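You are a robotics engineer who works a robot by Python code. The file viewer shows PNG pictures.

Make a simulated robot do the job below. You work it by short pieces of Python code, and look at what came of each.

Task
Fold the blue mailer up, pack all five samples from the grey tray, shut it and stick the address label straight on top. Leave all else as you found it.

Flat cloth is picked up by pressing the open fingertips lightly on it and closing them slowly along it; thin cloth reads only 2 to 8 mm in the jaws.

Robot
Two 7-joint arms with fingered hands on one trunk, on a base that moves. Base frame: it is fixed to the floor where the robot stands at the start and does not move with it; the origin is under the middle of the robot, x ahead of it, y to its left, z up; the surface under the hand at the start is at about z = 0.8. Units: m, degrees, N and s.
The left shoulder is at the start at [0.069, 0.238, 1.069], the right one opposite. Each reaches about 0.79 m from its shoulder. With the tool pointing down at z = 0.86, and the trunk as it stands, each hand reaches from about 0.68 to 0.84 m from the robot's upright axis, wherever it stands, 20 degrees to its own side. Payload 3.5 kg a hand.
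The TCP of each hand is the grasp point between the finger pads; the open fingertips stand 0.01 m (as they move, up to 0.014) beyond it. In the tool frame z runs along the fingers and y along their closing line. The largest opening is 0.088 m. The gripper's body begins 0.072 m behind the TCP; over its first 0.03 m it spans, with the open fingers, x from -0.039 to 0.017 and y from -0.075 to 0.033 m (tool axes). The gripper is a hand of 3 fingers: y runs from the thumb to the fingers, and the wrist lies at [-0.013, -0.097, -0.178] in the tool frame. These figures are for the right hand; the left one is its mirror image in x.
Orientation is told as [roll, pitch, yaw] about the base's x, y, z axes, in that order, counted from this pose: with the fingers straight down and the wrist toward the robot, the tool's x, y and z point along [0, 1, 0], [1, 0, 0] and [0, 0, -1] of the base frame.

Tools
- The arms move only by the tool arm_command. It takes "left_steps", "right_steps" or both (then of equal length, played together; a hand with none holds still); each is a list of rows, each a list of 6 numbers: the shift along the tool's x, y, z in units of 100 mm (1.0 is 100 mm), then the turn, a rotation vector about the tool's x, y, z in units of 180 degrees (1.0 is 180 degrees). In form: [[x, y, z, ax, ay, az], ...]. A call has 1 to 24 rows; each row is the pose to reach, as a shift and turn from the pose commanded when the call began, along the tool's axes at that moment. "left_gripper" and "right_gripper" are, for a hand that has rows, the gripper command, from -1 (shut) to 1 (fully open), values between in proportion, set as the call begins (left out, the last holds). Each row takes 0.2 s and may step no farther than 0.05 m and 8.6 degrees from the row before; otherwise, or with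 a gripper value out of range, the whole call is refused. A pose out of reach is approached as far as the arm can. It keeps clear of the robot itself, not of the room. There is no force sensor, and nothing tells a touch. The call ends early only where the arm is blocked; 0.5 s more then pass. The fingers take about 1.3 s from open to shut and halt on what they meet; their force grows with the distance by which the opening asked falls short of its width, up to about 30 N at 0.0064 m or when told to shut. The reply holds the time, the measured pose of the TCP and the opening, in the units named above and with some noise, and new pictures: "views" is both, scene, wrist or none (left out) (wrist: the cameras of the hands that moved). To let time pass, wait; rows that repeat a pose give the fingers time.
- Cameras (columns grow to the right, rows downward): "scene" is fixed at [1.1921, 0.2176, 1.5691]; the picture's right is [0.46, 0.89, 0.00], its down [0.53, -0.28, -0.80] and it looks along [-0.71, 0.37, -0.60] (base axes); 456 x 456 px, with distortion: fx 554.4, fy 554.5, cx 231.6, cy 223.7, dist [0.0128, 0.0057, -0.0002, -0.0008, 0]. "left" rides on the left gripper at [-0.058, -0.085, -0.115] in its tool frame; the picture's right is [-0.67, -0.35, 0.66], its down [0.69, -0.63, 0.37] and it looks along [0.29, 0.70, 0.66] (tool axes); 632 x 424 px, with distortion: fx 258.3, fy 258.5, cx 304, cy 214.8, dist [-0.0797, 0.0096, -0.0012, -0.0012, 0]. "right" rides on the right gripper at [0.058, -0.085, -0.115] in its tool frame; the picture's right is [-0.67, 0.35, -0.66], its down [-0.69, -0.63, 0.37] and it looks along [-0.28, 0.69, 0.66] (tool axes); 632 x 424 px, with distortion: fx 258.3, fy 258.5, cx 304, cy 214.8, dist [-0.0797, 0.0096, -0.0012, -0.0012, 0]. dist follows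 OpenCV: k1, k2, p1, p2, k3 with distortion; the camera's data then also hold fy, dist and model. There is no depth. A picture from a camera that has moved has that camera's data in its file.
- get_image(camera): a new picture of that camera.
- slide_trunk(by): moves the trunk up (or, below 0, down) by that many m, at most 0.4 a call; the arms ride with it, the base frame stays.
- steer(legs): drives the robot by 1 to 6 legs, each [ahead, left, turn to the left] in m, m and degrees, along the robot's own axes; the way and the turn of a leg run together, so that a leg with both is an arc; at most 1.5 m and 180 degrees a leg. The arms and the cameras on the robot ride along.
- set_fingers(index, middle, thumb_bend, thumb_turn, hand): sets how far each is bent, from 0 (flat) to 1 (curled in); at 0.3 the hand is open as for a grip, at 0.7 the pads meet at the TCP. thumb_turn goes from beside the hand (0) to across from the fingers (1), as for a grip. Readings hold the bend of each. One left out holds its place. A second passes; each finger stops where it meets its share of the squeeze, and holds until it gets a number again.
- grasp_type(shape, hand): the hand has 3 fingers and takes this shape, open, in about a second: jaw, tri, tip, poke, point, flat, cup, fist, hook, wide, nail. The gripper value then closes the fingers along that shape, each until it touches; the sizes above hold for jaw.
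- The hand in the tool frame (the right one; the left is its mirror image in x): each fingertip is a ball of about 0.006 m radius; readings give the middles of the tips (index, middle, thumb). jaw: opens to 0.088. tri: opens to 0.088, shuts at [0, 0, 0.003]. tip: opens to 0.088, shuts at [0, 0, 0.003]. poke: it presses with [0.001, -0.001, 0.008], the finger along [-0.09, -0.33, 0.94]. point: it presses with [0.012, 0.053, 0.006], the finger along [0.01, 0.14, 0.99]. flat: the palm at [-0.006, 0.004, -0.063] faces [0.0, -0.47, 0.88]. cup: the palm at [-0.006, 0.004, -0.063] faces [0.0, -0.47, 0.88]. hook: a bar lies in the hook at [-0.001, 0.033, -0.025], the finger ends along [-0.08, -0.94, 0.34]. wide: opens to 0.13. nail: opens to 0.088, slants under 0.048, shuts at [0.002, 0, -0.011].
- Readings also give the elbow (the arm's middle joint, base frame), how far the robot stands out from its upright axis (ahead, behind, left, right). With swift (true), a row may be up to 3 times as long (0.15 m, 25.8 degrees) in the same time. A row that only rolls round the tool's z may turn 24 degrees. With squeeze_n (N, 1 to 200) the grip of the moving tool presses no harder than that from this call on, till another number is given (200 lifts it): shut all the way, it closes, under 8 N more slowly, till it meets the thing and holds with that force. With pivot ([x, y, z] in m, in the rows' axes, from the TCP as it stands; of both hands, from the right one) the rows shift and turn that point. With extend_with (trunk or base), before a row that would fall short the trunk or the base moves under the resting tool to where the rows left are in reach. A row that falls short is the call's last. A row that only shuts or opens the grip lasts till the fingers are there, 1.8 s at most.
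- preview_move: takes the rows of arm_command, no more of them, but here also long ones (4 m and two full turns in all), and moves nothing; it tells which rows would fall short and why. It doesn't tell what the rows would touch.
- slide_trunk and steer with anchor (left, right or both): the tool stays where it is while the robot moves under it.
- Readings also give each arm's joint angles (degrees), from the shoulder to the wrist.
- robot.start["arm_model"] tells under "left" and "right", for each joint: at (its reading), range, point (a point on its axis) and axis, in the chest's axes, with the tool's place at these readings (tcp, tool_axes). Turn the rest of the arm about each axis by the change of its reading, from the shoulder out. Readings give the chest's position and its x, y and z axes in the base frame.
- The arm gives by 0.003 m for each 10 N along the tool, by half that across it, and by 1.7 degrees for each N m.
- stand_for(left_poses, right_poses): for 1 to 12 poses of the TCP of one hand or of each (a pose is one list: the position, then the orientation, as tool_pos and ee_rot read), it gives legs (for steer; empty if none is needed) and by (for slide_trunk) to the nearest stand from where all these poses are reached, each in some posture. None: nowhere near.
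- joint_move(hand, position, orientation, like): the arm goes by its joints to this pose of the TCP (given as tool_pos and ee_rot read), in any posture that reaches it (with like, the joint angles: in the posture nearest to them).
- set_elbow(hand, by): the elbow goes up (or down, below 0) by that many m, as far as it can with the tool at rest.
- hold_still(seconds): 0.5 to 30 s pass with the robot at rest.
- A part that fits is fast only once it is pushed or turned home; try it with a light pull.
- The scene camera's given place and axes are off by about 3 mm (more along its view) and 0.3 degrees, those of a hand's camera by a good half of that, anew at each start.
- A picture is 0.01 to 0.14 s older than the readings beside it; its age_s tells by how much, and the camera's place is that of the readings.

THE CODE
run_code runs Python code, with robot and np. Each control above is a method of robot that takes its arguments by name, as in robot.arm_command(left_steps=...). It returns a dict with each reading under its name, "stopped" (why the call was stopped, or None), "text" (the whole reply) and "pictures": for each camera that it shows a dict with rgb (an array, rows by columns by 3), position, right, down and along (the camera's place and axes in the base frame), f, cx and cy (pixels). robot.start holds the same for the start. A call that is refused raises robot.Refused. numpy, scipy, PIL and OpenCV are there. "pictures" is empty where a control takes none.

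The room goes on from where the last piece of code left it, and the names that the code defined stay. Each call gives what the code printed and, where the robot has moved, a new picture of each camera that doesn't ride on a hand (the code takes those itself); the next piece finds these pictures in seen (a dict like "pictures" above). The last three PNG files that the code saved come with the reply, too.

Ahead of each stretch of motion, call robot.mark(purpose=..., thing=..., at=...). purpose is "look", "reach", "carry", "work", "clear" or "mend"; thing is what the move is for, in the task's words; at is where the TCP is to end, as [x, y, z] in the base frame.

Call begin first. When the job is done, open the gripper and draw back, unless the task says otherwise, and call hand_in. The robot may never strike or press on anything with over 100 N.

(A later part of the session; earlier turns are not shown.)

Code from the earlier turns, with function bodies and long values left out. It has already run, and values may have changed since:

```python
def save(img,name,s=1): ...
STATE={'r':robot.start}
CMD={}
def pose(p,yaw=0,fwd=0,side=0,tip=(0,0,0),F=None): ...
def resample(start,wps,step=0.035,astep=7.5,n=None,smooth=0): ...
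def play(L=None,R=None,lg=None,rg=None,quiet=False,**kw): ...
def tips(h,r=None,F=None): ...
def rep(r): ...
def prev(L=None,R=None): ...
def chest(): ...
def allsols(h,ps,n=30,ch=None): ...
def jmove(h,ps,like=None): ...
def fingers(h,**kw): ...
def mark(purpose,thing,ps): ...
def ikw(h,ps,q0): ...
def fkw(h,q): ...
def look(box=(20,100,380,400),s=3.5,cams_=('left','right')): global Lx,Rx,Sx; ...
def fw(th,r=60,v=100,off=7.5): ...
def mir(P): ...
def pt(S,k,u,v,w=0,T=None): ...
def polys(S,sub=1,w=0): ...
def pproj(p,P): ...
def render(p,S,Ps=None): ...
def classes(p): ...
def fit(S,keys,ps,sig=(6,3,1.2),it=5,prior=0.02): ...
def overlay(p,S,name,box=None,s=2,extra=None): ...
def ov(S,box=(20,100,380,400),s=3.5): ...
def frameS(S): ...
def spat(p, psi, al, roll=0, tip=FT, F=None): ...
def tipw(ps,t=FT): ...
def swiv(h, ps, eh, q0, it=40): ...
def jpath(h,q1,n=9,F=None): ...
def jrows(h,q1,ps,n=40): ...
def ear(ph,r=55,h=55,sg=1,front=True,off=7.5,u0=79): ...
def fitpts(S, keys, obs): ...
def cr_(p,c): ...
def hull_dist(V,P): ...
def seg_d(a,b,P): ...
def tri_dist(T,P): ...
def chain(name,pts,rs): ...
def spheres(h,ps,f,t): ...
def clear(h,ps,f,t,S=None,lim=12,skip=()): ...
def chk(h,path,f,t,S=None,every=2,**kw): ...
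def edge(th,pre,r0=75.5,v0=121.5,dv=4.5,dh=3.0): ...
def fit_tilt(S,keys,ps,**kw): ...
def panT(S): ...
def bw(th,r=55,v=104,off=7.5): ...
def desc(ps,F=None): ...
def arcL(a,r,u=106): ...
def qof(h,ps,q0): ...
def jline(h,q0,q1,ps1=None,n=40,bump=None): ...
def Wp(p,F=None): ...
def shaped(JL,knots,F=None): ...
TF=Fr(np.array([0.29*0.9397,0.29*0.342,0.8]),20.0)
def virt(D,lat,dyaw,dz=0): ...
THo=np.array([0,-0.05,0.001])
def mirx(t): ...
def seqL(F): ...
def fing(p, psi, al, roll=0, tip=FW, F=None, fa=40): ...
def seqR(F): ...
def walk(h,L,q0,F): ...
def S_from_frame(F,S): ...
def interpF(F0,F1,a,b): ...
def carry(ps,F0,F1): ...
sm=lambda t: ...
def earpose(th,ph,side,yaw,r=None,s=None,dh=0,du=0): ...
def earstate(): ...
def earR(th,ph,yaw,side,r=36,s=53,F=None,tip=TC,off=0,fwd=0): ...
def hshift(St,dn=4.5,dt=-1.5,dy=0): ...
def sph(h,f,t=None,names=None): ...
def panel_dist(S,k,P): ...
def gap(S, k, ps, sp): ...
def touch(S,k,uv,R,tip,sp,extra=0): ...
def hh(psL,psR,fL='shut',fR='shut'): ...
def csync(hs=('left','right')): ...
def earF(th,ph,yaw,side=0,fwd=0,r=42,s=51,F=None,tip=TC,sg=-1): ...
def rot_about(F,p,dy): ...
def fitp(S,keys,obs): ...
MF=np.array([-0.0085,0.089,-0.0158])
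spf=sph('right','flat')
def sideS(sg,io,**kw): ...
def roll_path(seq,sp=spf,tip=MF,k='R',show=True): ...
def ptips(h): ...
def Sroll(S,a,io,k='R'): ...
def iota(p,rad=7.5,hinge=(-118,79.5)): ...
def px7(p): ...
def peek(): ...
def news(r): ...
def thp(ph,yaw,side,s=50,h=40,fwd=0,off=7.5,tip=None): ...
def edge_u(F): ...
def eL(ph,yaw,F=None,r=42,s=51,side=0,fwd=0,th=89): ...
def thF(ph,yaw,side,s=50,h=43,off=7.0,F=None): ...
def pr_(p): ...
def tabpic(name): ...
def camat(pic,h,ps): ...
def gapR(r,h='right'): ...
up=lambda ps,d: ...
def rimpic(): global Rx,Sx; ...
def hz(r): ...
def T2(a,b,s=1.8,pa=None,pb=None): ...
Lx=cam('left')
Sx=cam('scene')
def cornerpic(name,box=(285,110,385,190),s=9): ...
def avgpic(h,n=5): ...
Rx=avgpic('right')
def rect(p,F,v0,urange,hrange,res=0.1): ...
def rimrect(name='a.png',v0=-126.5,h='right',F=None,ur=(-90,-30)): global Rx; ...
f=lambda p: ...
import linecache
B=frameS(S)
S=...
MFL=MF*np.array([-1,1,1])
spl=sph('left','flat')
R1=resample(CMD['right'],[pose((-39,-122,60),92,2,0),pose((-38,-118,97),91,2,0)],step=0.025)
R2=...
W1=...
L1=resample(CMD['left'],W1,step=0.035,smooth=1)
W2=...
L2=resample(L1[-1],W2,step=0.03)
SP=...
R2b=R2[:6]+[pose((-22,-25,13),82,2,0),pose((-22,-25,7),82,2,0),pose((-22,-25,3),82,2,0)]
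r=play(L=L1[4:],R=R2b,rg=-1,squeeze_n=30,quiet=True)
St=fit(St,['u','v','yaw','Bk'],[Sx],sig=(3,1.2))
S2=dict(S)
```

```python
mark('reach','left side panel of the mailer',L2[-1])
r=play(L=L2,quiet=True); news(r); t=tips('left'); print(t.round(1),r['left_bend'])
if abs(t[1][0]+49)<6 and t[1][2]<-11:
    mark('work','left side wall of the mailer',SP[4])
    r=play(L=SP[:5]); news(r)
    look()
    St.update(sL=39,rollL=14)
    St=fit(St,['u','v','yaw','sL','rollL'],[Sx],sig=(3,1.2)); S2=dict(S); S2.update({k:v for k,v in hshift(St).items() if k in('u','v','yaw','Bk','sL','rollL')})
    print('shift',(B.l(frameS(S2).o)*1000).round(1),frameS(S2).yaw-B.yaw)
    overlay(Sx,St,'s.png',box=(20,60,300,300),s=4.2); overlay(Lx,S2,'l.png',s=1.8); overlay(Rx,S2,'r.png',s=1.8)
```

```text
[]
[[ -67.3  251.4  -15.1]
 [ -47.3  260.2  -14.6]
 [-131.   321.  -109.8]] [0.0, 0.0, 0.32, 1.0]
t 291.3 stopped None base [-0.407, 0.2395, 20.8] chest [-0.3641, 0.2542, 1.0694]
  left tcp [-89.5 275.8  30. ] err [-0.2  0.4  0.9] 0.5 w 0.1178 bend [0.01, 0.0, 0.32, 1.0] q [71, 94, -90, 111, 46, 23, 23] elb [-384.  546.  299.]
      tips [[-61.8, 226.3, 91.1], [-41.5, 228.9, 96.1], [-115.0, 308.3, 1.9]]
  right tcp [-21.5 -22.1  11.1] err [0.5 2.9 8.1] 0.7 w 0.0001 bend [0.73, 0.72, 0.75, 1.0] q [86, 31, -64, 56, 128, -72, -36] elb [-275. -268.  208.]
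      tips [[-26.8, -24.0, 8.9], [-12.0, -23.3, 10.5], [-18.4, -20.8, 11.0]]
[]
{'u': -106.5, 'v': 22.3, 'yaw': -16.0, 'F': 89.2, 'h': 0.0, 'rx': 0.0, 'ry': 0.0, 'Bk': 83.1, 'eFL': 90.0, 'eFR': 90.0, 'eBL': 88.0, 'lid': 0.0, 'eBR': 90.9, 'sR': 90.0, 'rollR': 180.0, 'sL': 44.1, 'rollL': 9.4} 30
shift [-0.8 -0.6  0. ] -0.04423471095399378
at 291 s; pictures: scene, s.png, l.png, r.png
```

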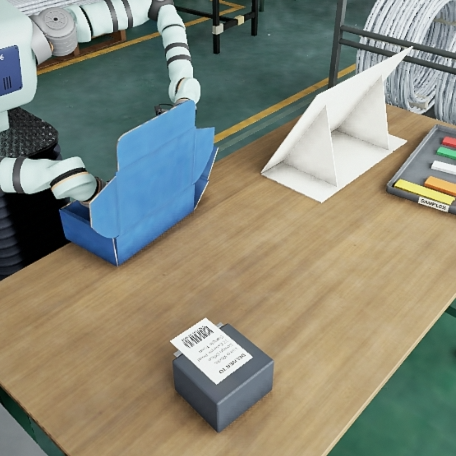

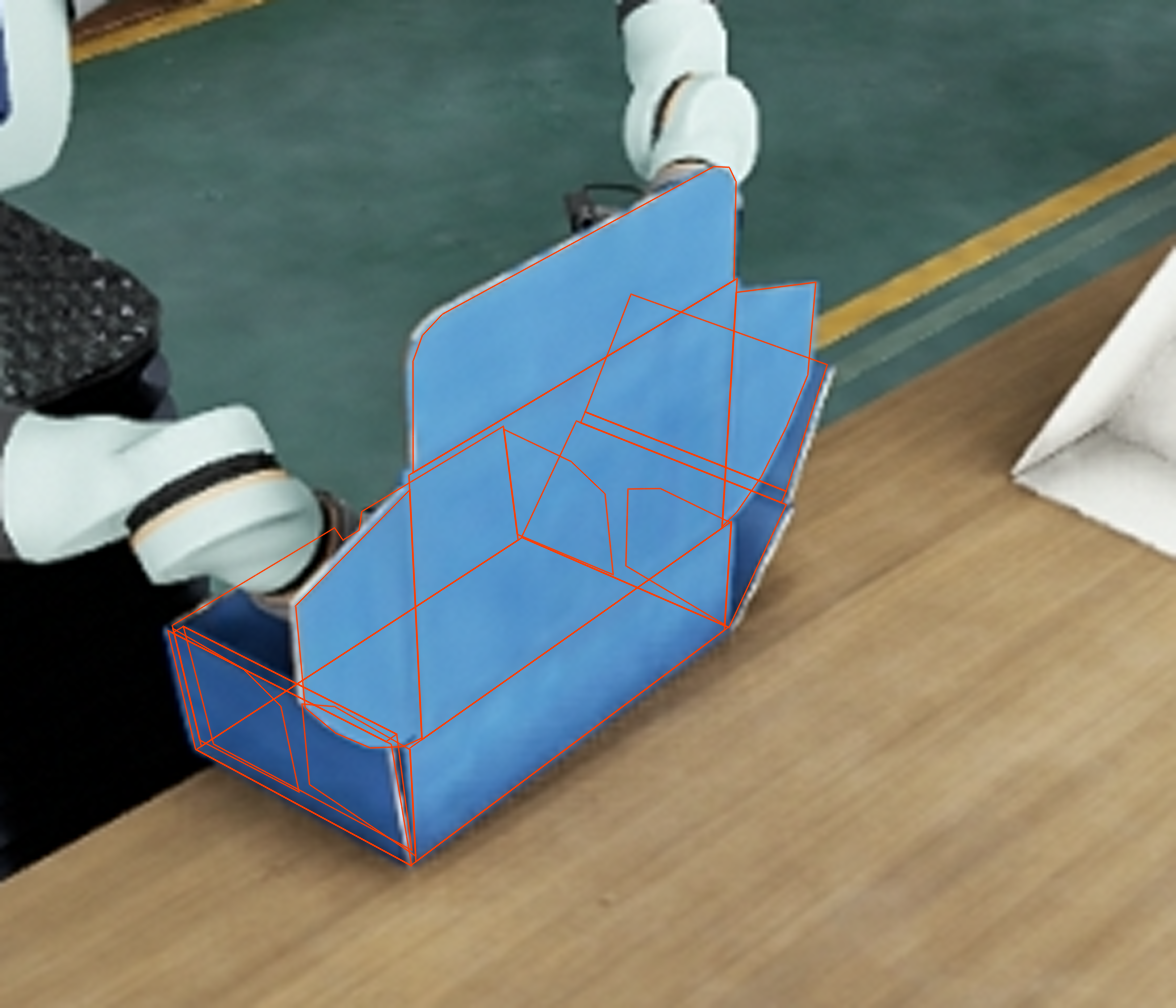

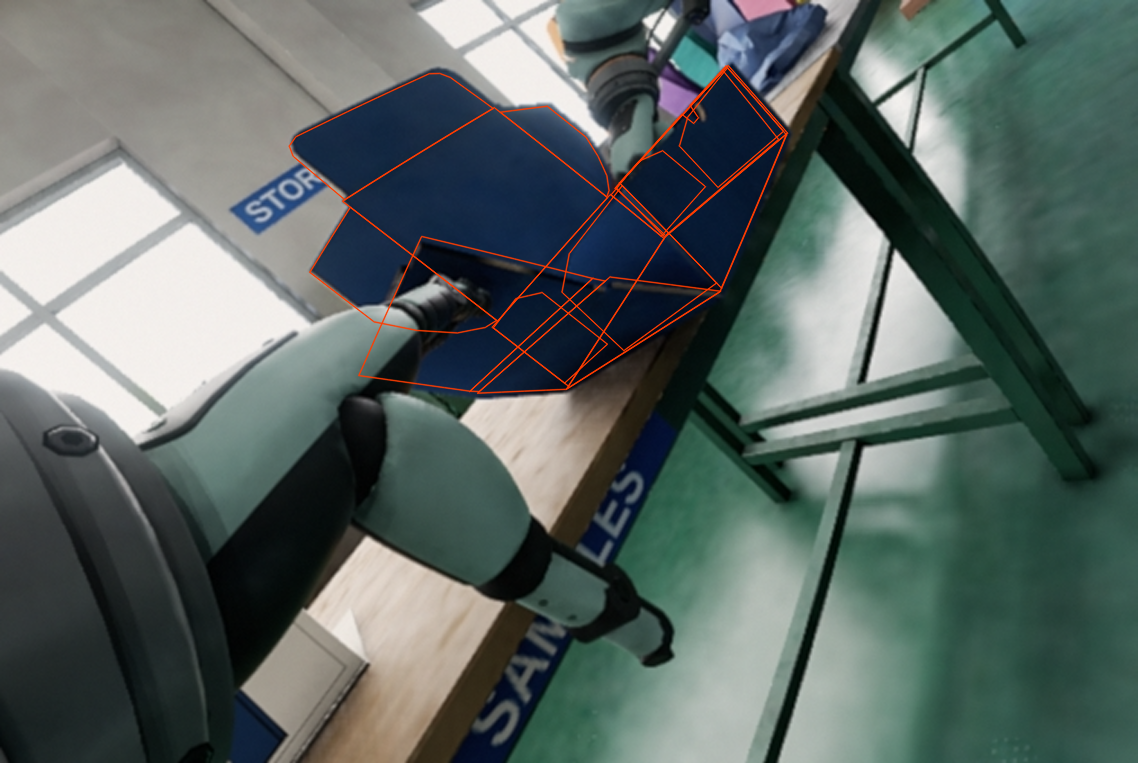

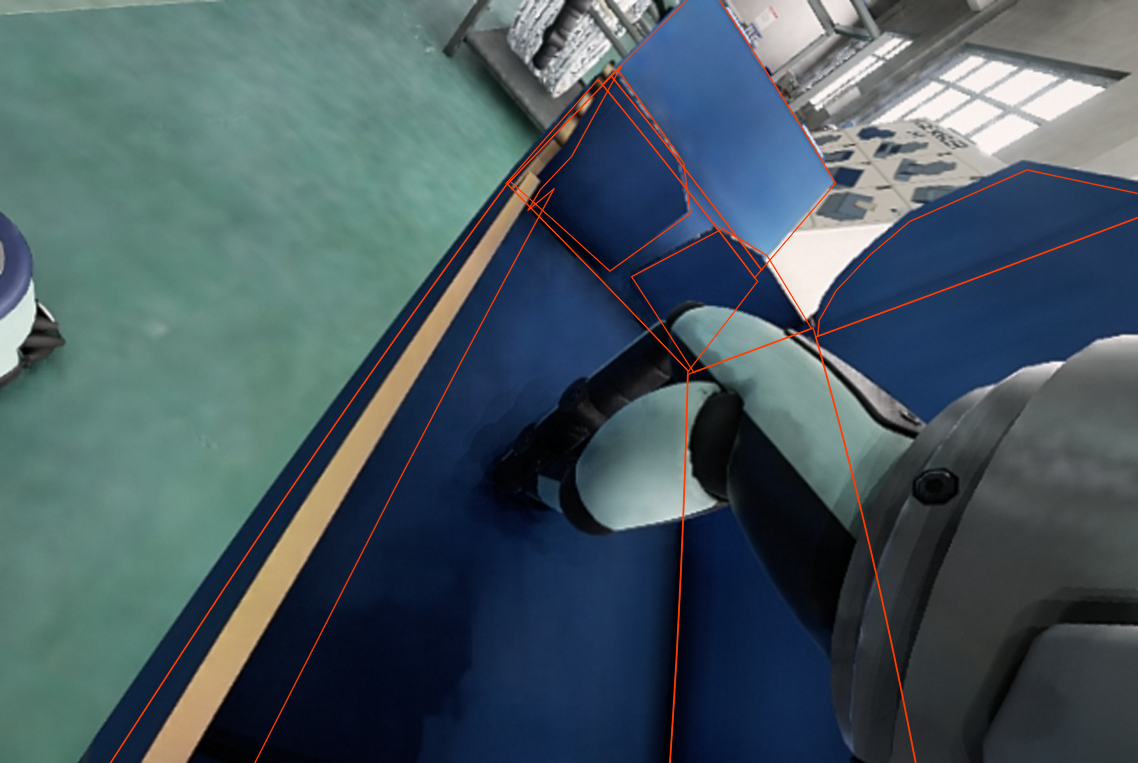

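```python
mark('work','left side wall of the mailer',SP[12])
r=play(L=SP[5:13]); news(r)
look()
St.update(sL=90,rollL=54)
St=fit(St,['u','v','yaw','Bk'],[Sx],sig=(3,1.2)); S2=dict(S,eFL=90,eBL=90); S2.update({k:v for k,v in hshift(St).items() if k in('u','v','yaw','Bk','sL','rollL')})
print('shift',(B.l(frameS(S2).o)*1000).round(1),frameS(S2).yaw-B.yaw)
overlay(Sx,St,'s.png',box=(20,60,300,300),s=4.2); overlay(Lx,S2,'l.png',s=1.8); overlay(Rx,S2,'r.png',s=1.8)
```

```text
t 293.5 stopped None base [-0.407, 0.2395, 20.8] chest [-0.3645, 0.2531, 1.0718]
  left tcp [-49.6 159.6  72.4] err [0.1 1.1 1.2] 0.5 w 0.1184 bend [0.0, 0.0, 0.32, 1.0] q [108, 69, -116, 88, -3, 45, 64] elb [-272.  443.  349.]
      tips [[-51.8, 91.2, 122.7], [-36.7, 82.8, 130.4], [-55.0, 204.9, 52.2]]
  right tcp [-21.5 -22.1  11.1] err [0.5 2.9 8.1] 0.7 w 0.0001 bend [0.73, 0.72, 0.75, 1.0] q [85, 31, -64, 56, 128, -72, -36] elb [-277. -271.  209.]
      tips [[-26.8, -24.0, 8.9], [-12.0, -23.3, 10.5], [-18.4, -20.8, 11.0]]
[]
{'u': -106.5, 'v': 22.3, 'yaw': -16.0, 'F': 89.2, 'h': 0.0, 'rx': 0.0, 'ry': 0.0, 'Bk': 83.1, 'eFL': 90.0, 'eFR': 90.0, 'eBL': 88.0, 'lid': 0.0, 'eBR': 90.9, 'sR': 90.0, 'rollR': 180.0, 'sL': 90.0, 'rollL': 54.0} 32
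shift [-0.8 -0.6  0. ] -0.04423471095399378
at 294 s; pictures: scene, s.png, l.png, r.png
```

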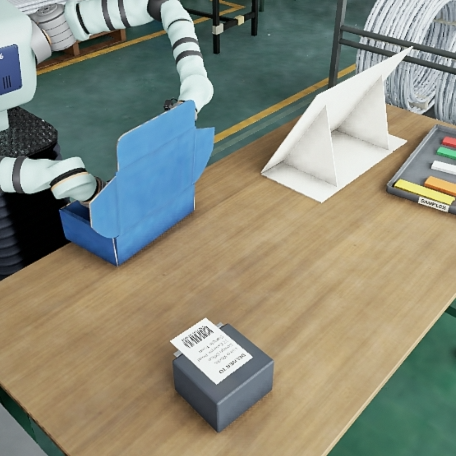

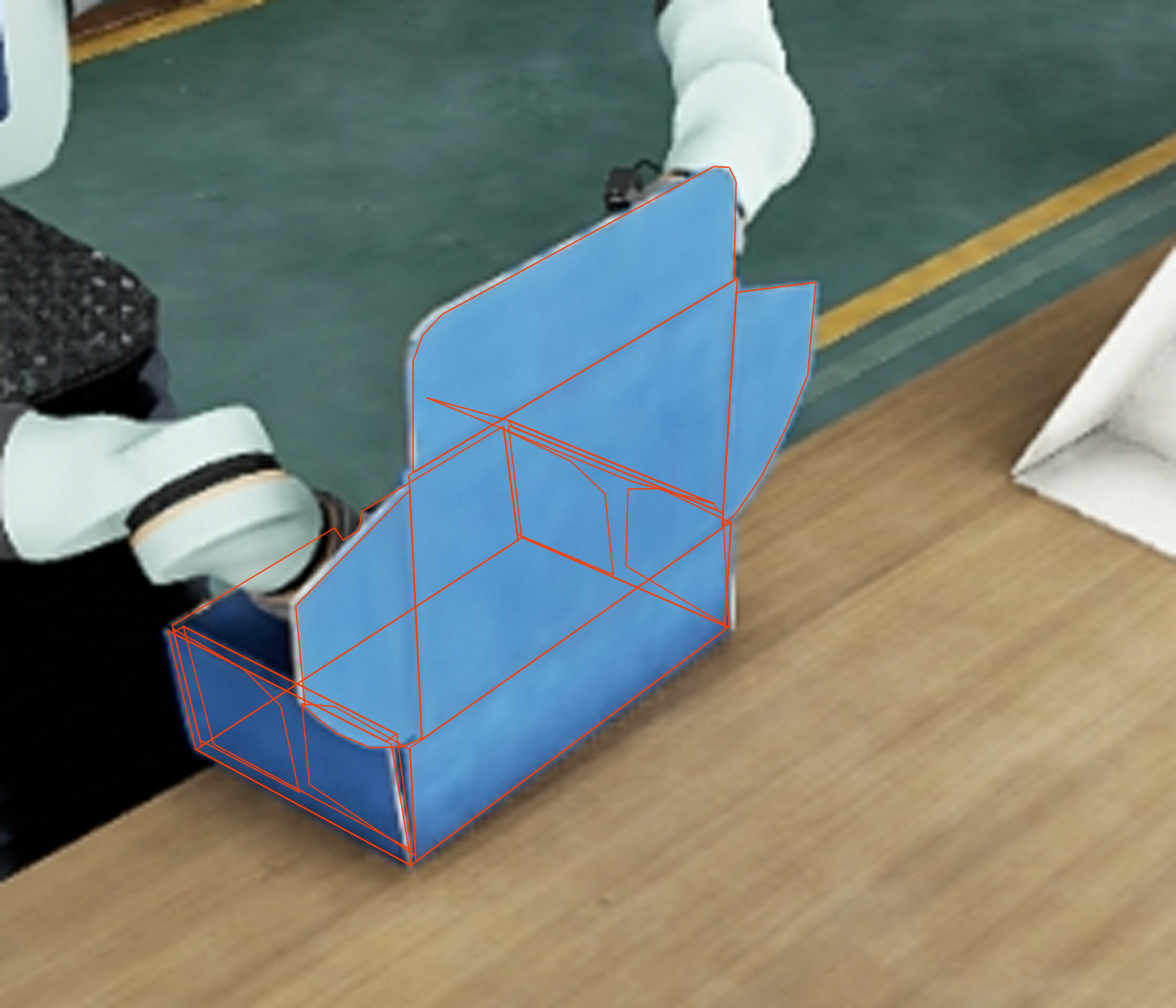

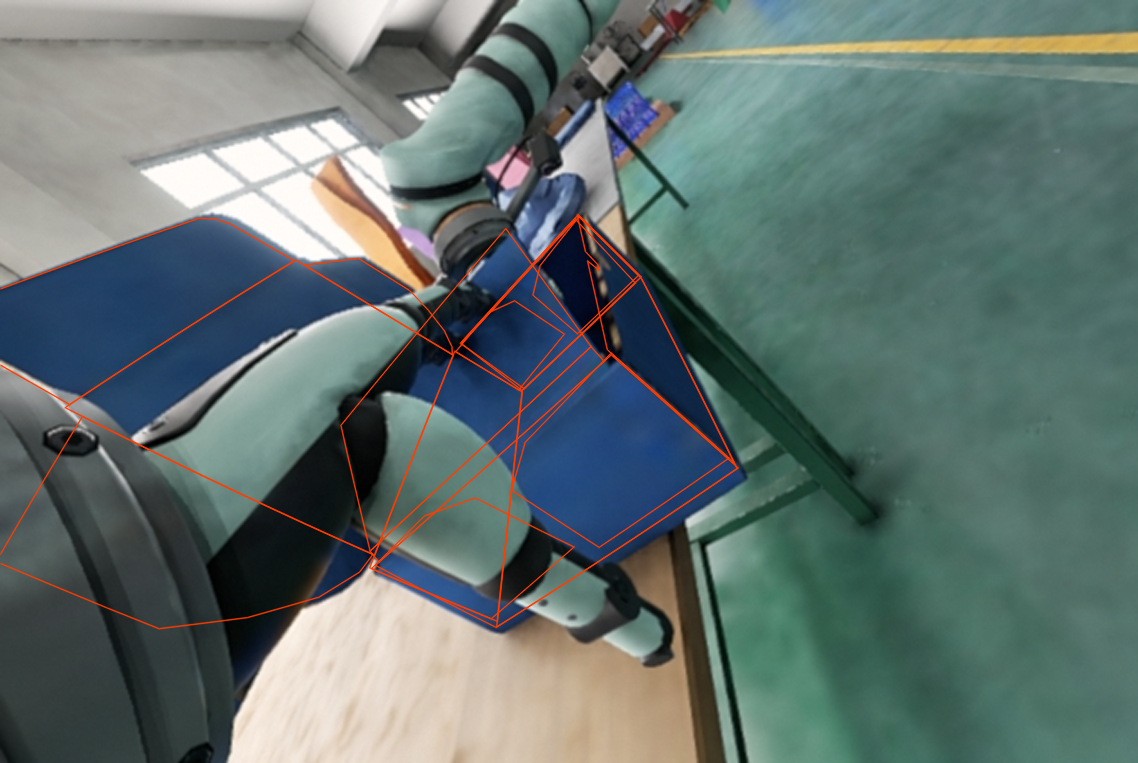

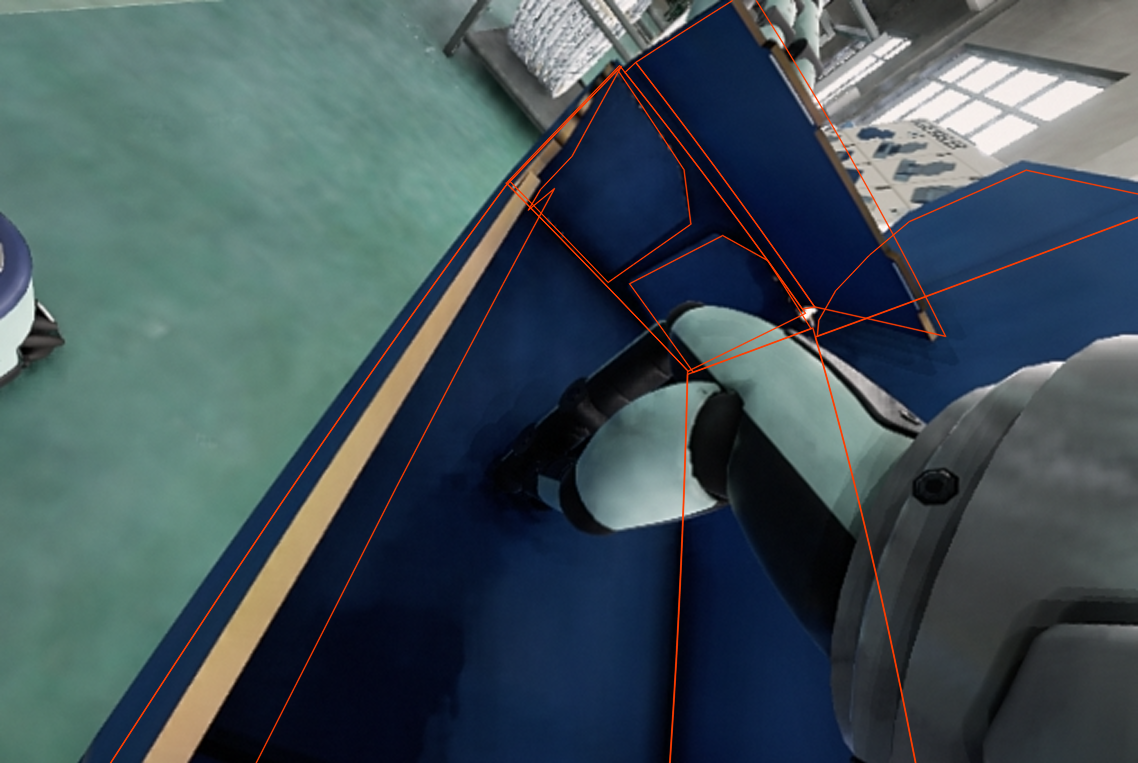

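```python
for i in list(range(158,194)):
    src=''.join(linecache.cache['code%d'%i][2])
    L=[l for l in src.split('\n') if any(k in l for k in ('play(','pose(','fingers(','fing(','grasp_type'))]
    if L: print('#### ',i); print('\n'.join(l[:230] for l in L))
p=avgpic('right',4); save(255*np.clip(p['rgb'][0:210,380:560]/180,0,1)**0.7,'r.png',5)
```

```text
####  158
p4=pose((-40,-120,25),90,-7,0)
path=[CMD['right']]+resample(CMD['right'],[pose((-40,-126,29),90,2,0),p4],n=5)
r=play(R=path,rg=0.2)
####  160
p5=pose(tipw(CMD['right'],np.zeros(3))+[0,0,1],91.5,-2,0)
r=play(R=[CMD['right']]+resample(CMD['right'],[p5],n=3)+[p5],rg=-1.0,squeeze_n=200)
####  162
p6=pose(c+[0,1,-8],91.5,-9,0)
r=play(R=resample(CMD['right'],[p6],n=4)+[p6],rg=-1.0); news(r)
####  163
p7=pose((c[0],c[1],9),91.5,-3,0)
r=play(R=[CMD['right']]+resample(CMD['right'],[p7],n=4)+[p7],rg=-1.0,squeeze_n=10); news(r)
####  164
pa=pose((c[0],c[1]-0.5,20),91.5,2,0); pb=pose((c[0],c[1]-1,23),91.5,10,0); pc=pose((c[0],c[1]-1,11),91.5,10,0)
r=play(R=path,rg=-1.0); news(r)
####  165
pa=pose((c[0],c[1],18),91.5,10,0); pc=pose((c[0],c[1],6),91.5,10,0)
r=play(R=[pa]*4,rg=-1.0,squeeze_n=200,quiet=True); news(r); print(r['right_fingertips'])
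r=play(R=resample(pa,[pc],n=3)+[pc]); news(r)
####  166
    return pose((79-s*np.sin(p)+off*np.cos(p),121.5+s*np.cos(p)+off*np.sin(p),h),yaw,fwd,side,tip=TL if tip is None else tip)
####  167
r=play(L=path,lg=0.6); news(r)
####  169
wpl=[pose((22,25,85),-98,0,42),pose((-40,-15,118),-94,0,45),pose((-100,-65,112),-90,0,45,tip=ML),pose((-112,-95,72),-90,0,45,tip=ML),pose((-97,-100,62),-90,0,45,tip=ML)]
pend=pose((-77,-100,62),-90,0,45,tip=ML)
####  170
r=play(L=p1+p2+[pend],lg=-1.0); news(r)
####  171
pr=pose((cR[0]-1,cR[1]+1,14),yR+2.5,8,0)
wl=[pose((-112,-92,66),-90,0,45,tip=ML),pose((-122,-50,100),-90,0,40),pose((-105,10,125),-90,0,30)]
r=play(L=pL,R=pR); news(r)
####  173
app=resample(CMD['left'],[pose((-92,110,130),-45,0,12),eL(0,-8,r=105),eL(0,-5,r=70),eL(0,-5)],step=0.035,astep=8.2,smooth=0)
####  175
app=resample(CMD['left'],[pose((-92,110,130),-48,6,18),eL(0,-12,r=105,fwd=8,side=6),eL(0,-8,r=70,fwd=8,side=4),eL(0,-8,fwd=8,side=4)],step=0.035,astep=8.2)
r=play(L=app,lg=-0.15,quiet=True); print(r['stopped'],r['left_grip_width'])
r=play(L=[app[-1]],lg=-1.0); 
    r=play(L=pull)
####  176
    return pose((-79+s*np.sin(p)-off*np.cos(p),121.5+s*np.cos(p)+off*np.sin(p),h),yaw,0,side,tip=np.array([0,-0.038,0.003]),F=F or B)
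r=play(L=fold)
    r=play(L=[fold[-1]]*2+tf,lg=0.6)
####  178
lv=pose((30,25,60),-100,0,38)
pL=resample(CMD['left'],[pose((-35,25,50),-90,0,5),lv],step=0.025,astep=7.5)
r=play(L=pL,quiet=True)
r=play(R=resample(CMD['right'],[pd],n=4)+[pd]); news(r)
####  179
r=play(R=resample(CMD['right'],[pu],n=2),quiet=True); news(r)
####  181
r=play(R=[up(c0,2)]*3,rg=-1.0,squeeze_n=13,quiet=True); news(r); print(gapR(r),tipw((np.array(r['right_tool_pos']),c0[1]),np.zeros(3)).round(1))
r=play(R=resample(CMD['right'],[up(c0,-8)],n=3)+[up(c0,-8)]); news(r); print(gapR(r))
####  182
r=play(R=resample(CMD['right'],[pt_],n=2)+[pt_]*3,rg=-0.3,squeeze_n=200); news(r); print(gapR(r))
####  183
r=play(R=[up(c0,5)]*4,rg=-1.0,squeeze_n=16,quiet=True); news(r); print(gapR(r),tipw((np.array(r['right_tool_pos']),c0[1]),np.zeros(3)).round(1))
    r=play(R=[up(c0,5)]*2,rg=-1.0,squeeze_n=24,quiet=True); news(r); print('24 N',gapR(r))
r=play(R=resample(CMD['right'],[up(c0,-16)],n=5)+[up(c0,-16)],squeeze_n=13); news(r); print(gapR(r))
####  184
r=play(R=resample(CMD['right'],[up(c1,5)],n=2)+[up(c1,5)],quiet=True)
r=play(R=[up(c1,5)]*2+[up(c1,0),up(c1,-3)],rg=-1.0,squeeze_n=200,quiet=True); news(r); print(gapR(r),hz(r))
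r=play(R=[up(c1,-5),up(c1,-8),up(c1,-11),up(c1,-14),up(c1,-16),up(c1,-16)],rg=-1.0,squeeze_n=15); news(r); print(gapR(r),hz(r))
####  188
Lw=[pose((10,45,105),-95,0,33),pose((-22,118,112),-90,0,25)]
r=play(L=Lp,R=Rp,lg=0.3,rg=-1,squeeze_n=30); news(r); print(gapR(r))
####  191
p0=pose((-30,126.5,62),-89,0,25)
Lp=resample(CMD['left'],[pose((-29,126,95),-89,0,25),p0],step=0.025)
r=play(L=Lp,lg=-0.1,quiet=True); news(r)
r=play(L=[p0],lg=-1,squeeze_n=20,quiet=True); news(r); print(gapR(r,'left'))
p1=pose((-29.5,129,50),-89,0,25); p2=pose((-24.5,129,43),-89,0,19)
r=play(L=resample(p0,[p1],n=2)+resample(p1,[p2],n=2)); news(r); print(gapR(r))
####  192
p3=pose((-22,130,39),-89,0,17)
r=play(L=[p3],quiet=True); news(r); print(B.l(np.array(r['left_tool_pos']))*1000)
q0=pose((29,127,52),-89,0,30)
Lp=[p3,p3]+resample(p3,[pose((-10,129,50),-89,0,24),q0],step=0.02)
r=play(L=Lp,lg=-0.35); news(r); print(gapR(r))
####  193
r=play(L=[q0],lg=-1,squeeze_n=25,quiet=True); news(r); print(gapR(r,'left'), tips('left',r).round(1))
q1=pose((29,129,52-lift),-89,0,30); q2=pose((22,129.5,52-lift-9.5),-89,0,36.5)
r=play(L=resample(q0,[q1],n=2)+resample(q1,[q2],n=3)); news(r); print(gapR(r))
at 294 s; pictures: r.png
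```

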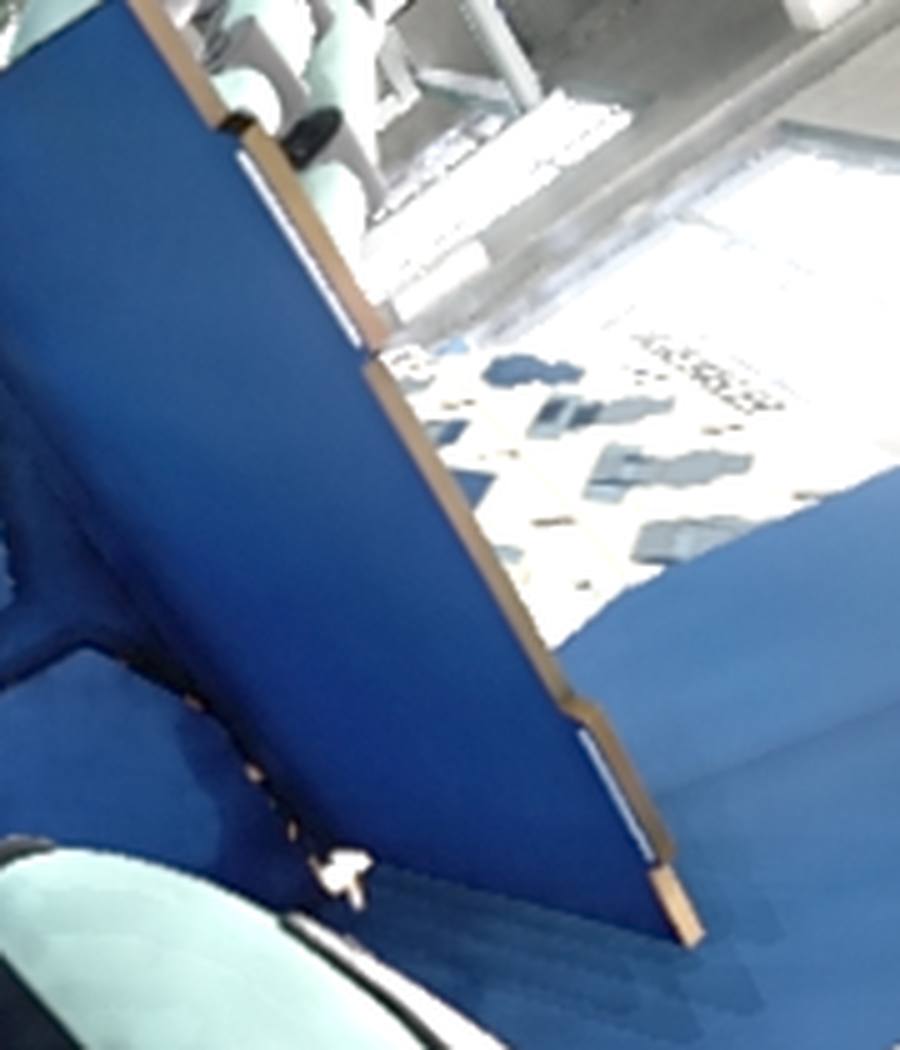

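```python
S=S2; B=frameS(S)
SP2=roll_path([(90,68,-30,51,-85,28),(90,80,-28,51,-87,31),(90,92,-25,51,-89,35),(90.5,103,-22,51,-90,39),(90.5,113,-19,52,-90,43),(90.5,121,-17,53,-90,46),(90.5,128,-15,54,-90,49)],sp=spl,tip=MFL,k='L')
for o in walk('left',[('a',CMD['left'])]+[(i,p) for i,p in enumerate(SP2)],STATE['r']['left_joint angles'],B)[::2]: print(o)
prev(L=SP2)
mark('work','left inner wall of the mailer',SP2[-1])
r=play(L=SP2,R=[pose((-21.2,-24.4,0),82,2,0)]); news(r)
look()
St=fit(St,['u','v','yaw','Bk'],[Sx],sig=(3,1.2)); S2=dict(S,sL=90,rollL=128); S2.update({k:v for k,v in hshift(St).items() if k in('u','v','yaw','Bk')})
print('shift',(B.l(frameS(S2).o)*1000).round(1),frameS(S2).yaw-B.yaw)
overlay(Sx,S2,'s.png',box=(20,60,300,300),s=4.2); overlay(Lx,S2,'l.png',s=1.8); overlay(Rx,S2,'r.png',s=1.8)
```

```text
90 68 midtip [-30.  77. 110.] iL:mid 5,midtip 0,idxtip 4
90 80 midtip [-28.  72. 100.] iL:mid 4,midtip 0,idxtip 3
90 92 midtip [-25.  69.  89.] iL:mid 3,midtip 0,idx 6,idxtip 2
90.5 103 midtip [-22.  67.  78.] iL:mid 2,midtip 0,idx 3,idxtip 1
90.5 113 idxtip [-19.  68.  69.] iL:mid 2,midtip 0,idx 2,idxtip 0
90.5 121 idxtip [-17.  69.  61.] rL:mid 6,idx 4 | iL:mid 2,midtip 1,idx 1,idxtip 0
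90.5 128 idxtip [-15.  70.  55.] rL:mid 3,idx 1 | iL:mid 2,midtip 2,idx 0,idxtip 0
('a', [107, 69, -116, 87, -3, 45, 64], True, 31, [-269, 443, 345])
(1, [108, 63, -119, 81, -7, 50, 64], True, 28, [-252, 418, 343])
(3, [112, 57, -124, 76, -12, 53, 68], True, 23, [-240, 389, 351])
(5, [115, 53, -129, 74, -16, 52, 73], True, 18, [-235, 368, 362])
every row is in reach
left fingertips at the last pose, as now bent (base frame): [[0.121, 0.535, 0.86], [0.145, 0.544, 0.85], [0.071, 0.656, 0.838]]
t 296.0 stopped None base [-0.4069, 0.2395, 20.8] chest [-0.3635, 0.2525, 1.0686]
  left tcp [-23.7 158.8  41.5] err [-0.2 -0.2  2.2] 0.7 w 0.1195 bend [0.0, 0.0, 0.32, 1.0] q [117, 54, -129, 75, -20, 53, 76] elb [-233.  369.  365.]
      tips [[-33.7, 78.2, 64.0], [-17.9, 65.9, 63.3], [-23.3, 208.7, 39.6]]
  right tcp [-20.6 -21.5  11. ] err [ 0.6  2.9 11. ] 0.9 w 0.0001 bend [0.73, 0.72, 0.75, 1.0] q [86, 31, -64, 57, 128, -72, -36] elb [-272. -273.  204.]
      tips [[-25.7, -24.4, 9.5], [-11.2, -22.6, 10.4], [-17.5, -20.2, 10.9]]
[]
{'u': -106.3, 'v': 21.9, 'yaw': -16.1, 'F': 89.2, 'h': 0.0, 'rx': 0.0, 'ry': 0.0, 'Bk': 83.4, 'eFL': 90.0, 'eFR': 90.0, 'eBL': 88.0, 'lid': 0.0, 'eBR': 90.9, 'sR': 90.0, 'rollR': 180.0, 'sL': 90.0, 'rollL': 54.0} 26
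shift [ 0.3 -0.3  0. ] -0.036149998668392413
at 296 s; pictures: scene, s.png, l.png, r.png
```

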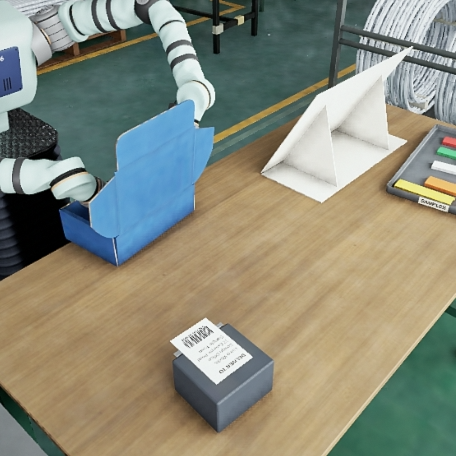

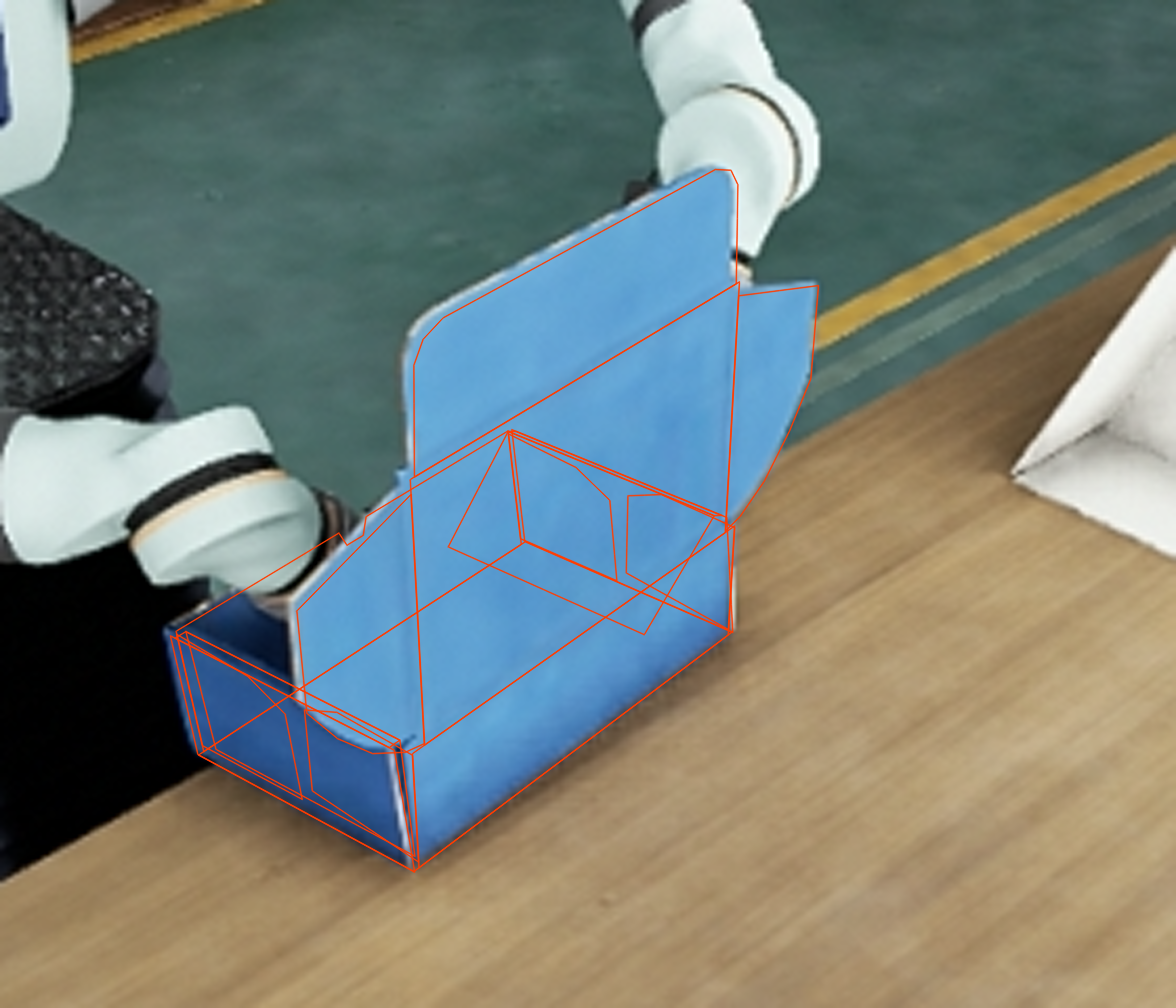

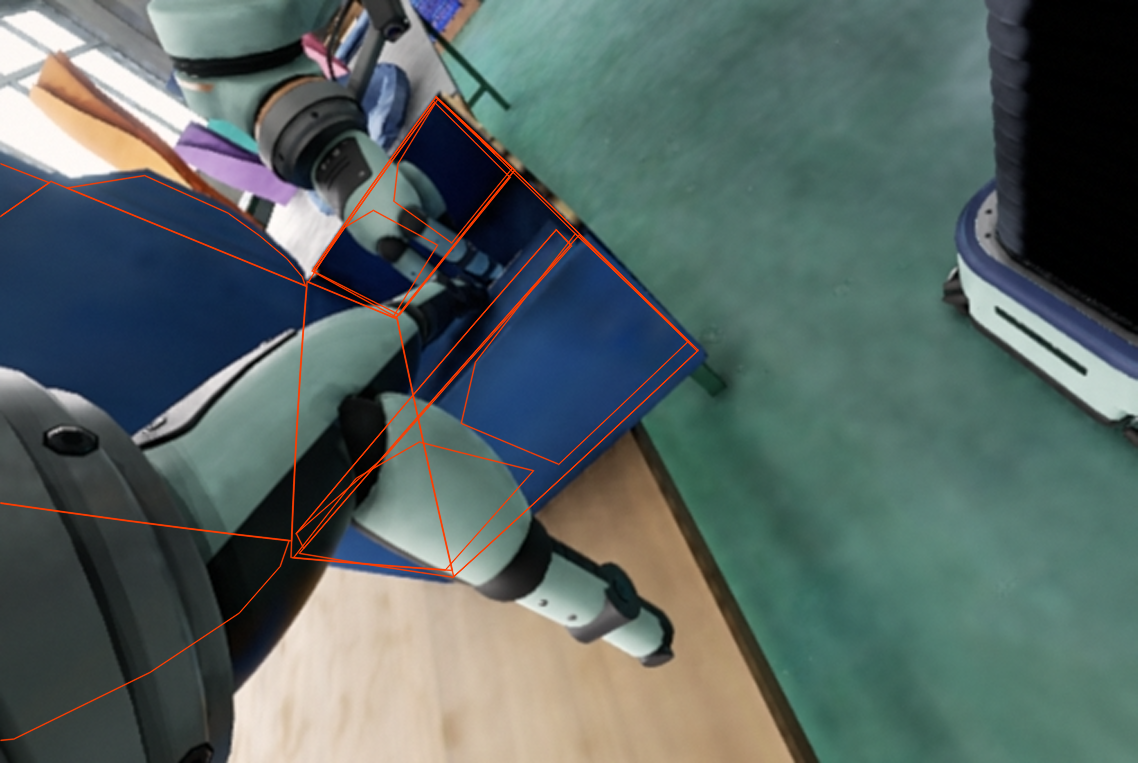

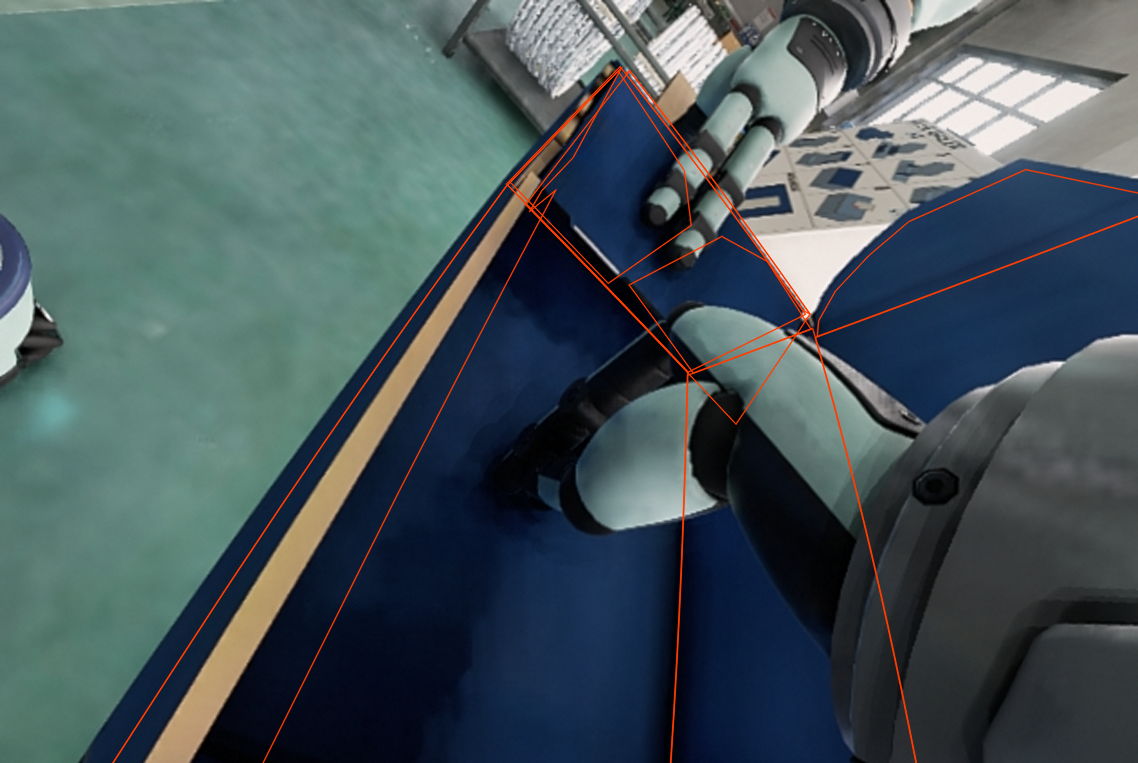

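```python
S=S2; B=frameS(S)
e1=pose((-14,125.5,38),-90,0,0); print(desc(CMD['left']),desc(e1))
mark('work','left inner wall of the mailer',e1)
r=play(L=resample(CMD['left'],[e1],n=5),lg=1.0); news(r)
look()
overlay(Lx,S,'l.png',s=1.8); save(255*np.clip(Rx['rgb'][20:260,270:500]/180,0,1)**0.7,'r.png',4.5)
```

```text
([-24.0, 159.0, 39.0], [[1.0, 0.0, 0.0], [0.0, -1.0, 0.0], [0.0, 0.0, -1.0]]) ([-14.0, 126.0, 38.0], [[1.0, 0.0, 0.0], [0.0, -1.0, 0.0], [0.0, 0.0, -1.0]])
t 298.4 stopped None base [-0.407, 0.2395, 20.8] chest [-0.3635, 0.2525, 1.069]
  left tcp [-14.5 125.9  38.5] err [-0.5  0.4  0.5] 0.6 w 0.0813 bend [0.3, 0.3, 0.34, 0.97] q [116, 48, -128, 71, -19, 52, 79] elb [-224.  341.  356.]
      tips [[-19.5, 76.3, 37.3], [-5.6, 75.0, 35.8], [-14.2, 175.8, 36.7]]
  right tcp [-21.  -21.1  11. ] err [ 0.5  3.  11. ] 0.9 w 0.0001 bend [0.73, 0.72, 0.75, 1.0] q [86, 31, -64, 57, 128, -72, -36] elb [-272. -273.  204.]
      tips [[-26.1, -24.1, 9.5], [-11.6, -22.3, 10.4], [-17.9, -19.8, 10.9]]
[]
at 299 s; pictures: scene, s.png, l.png, r.png
```

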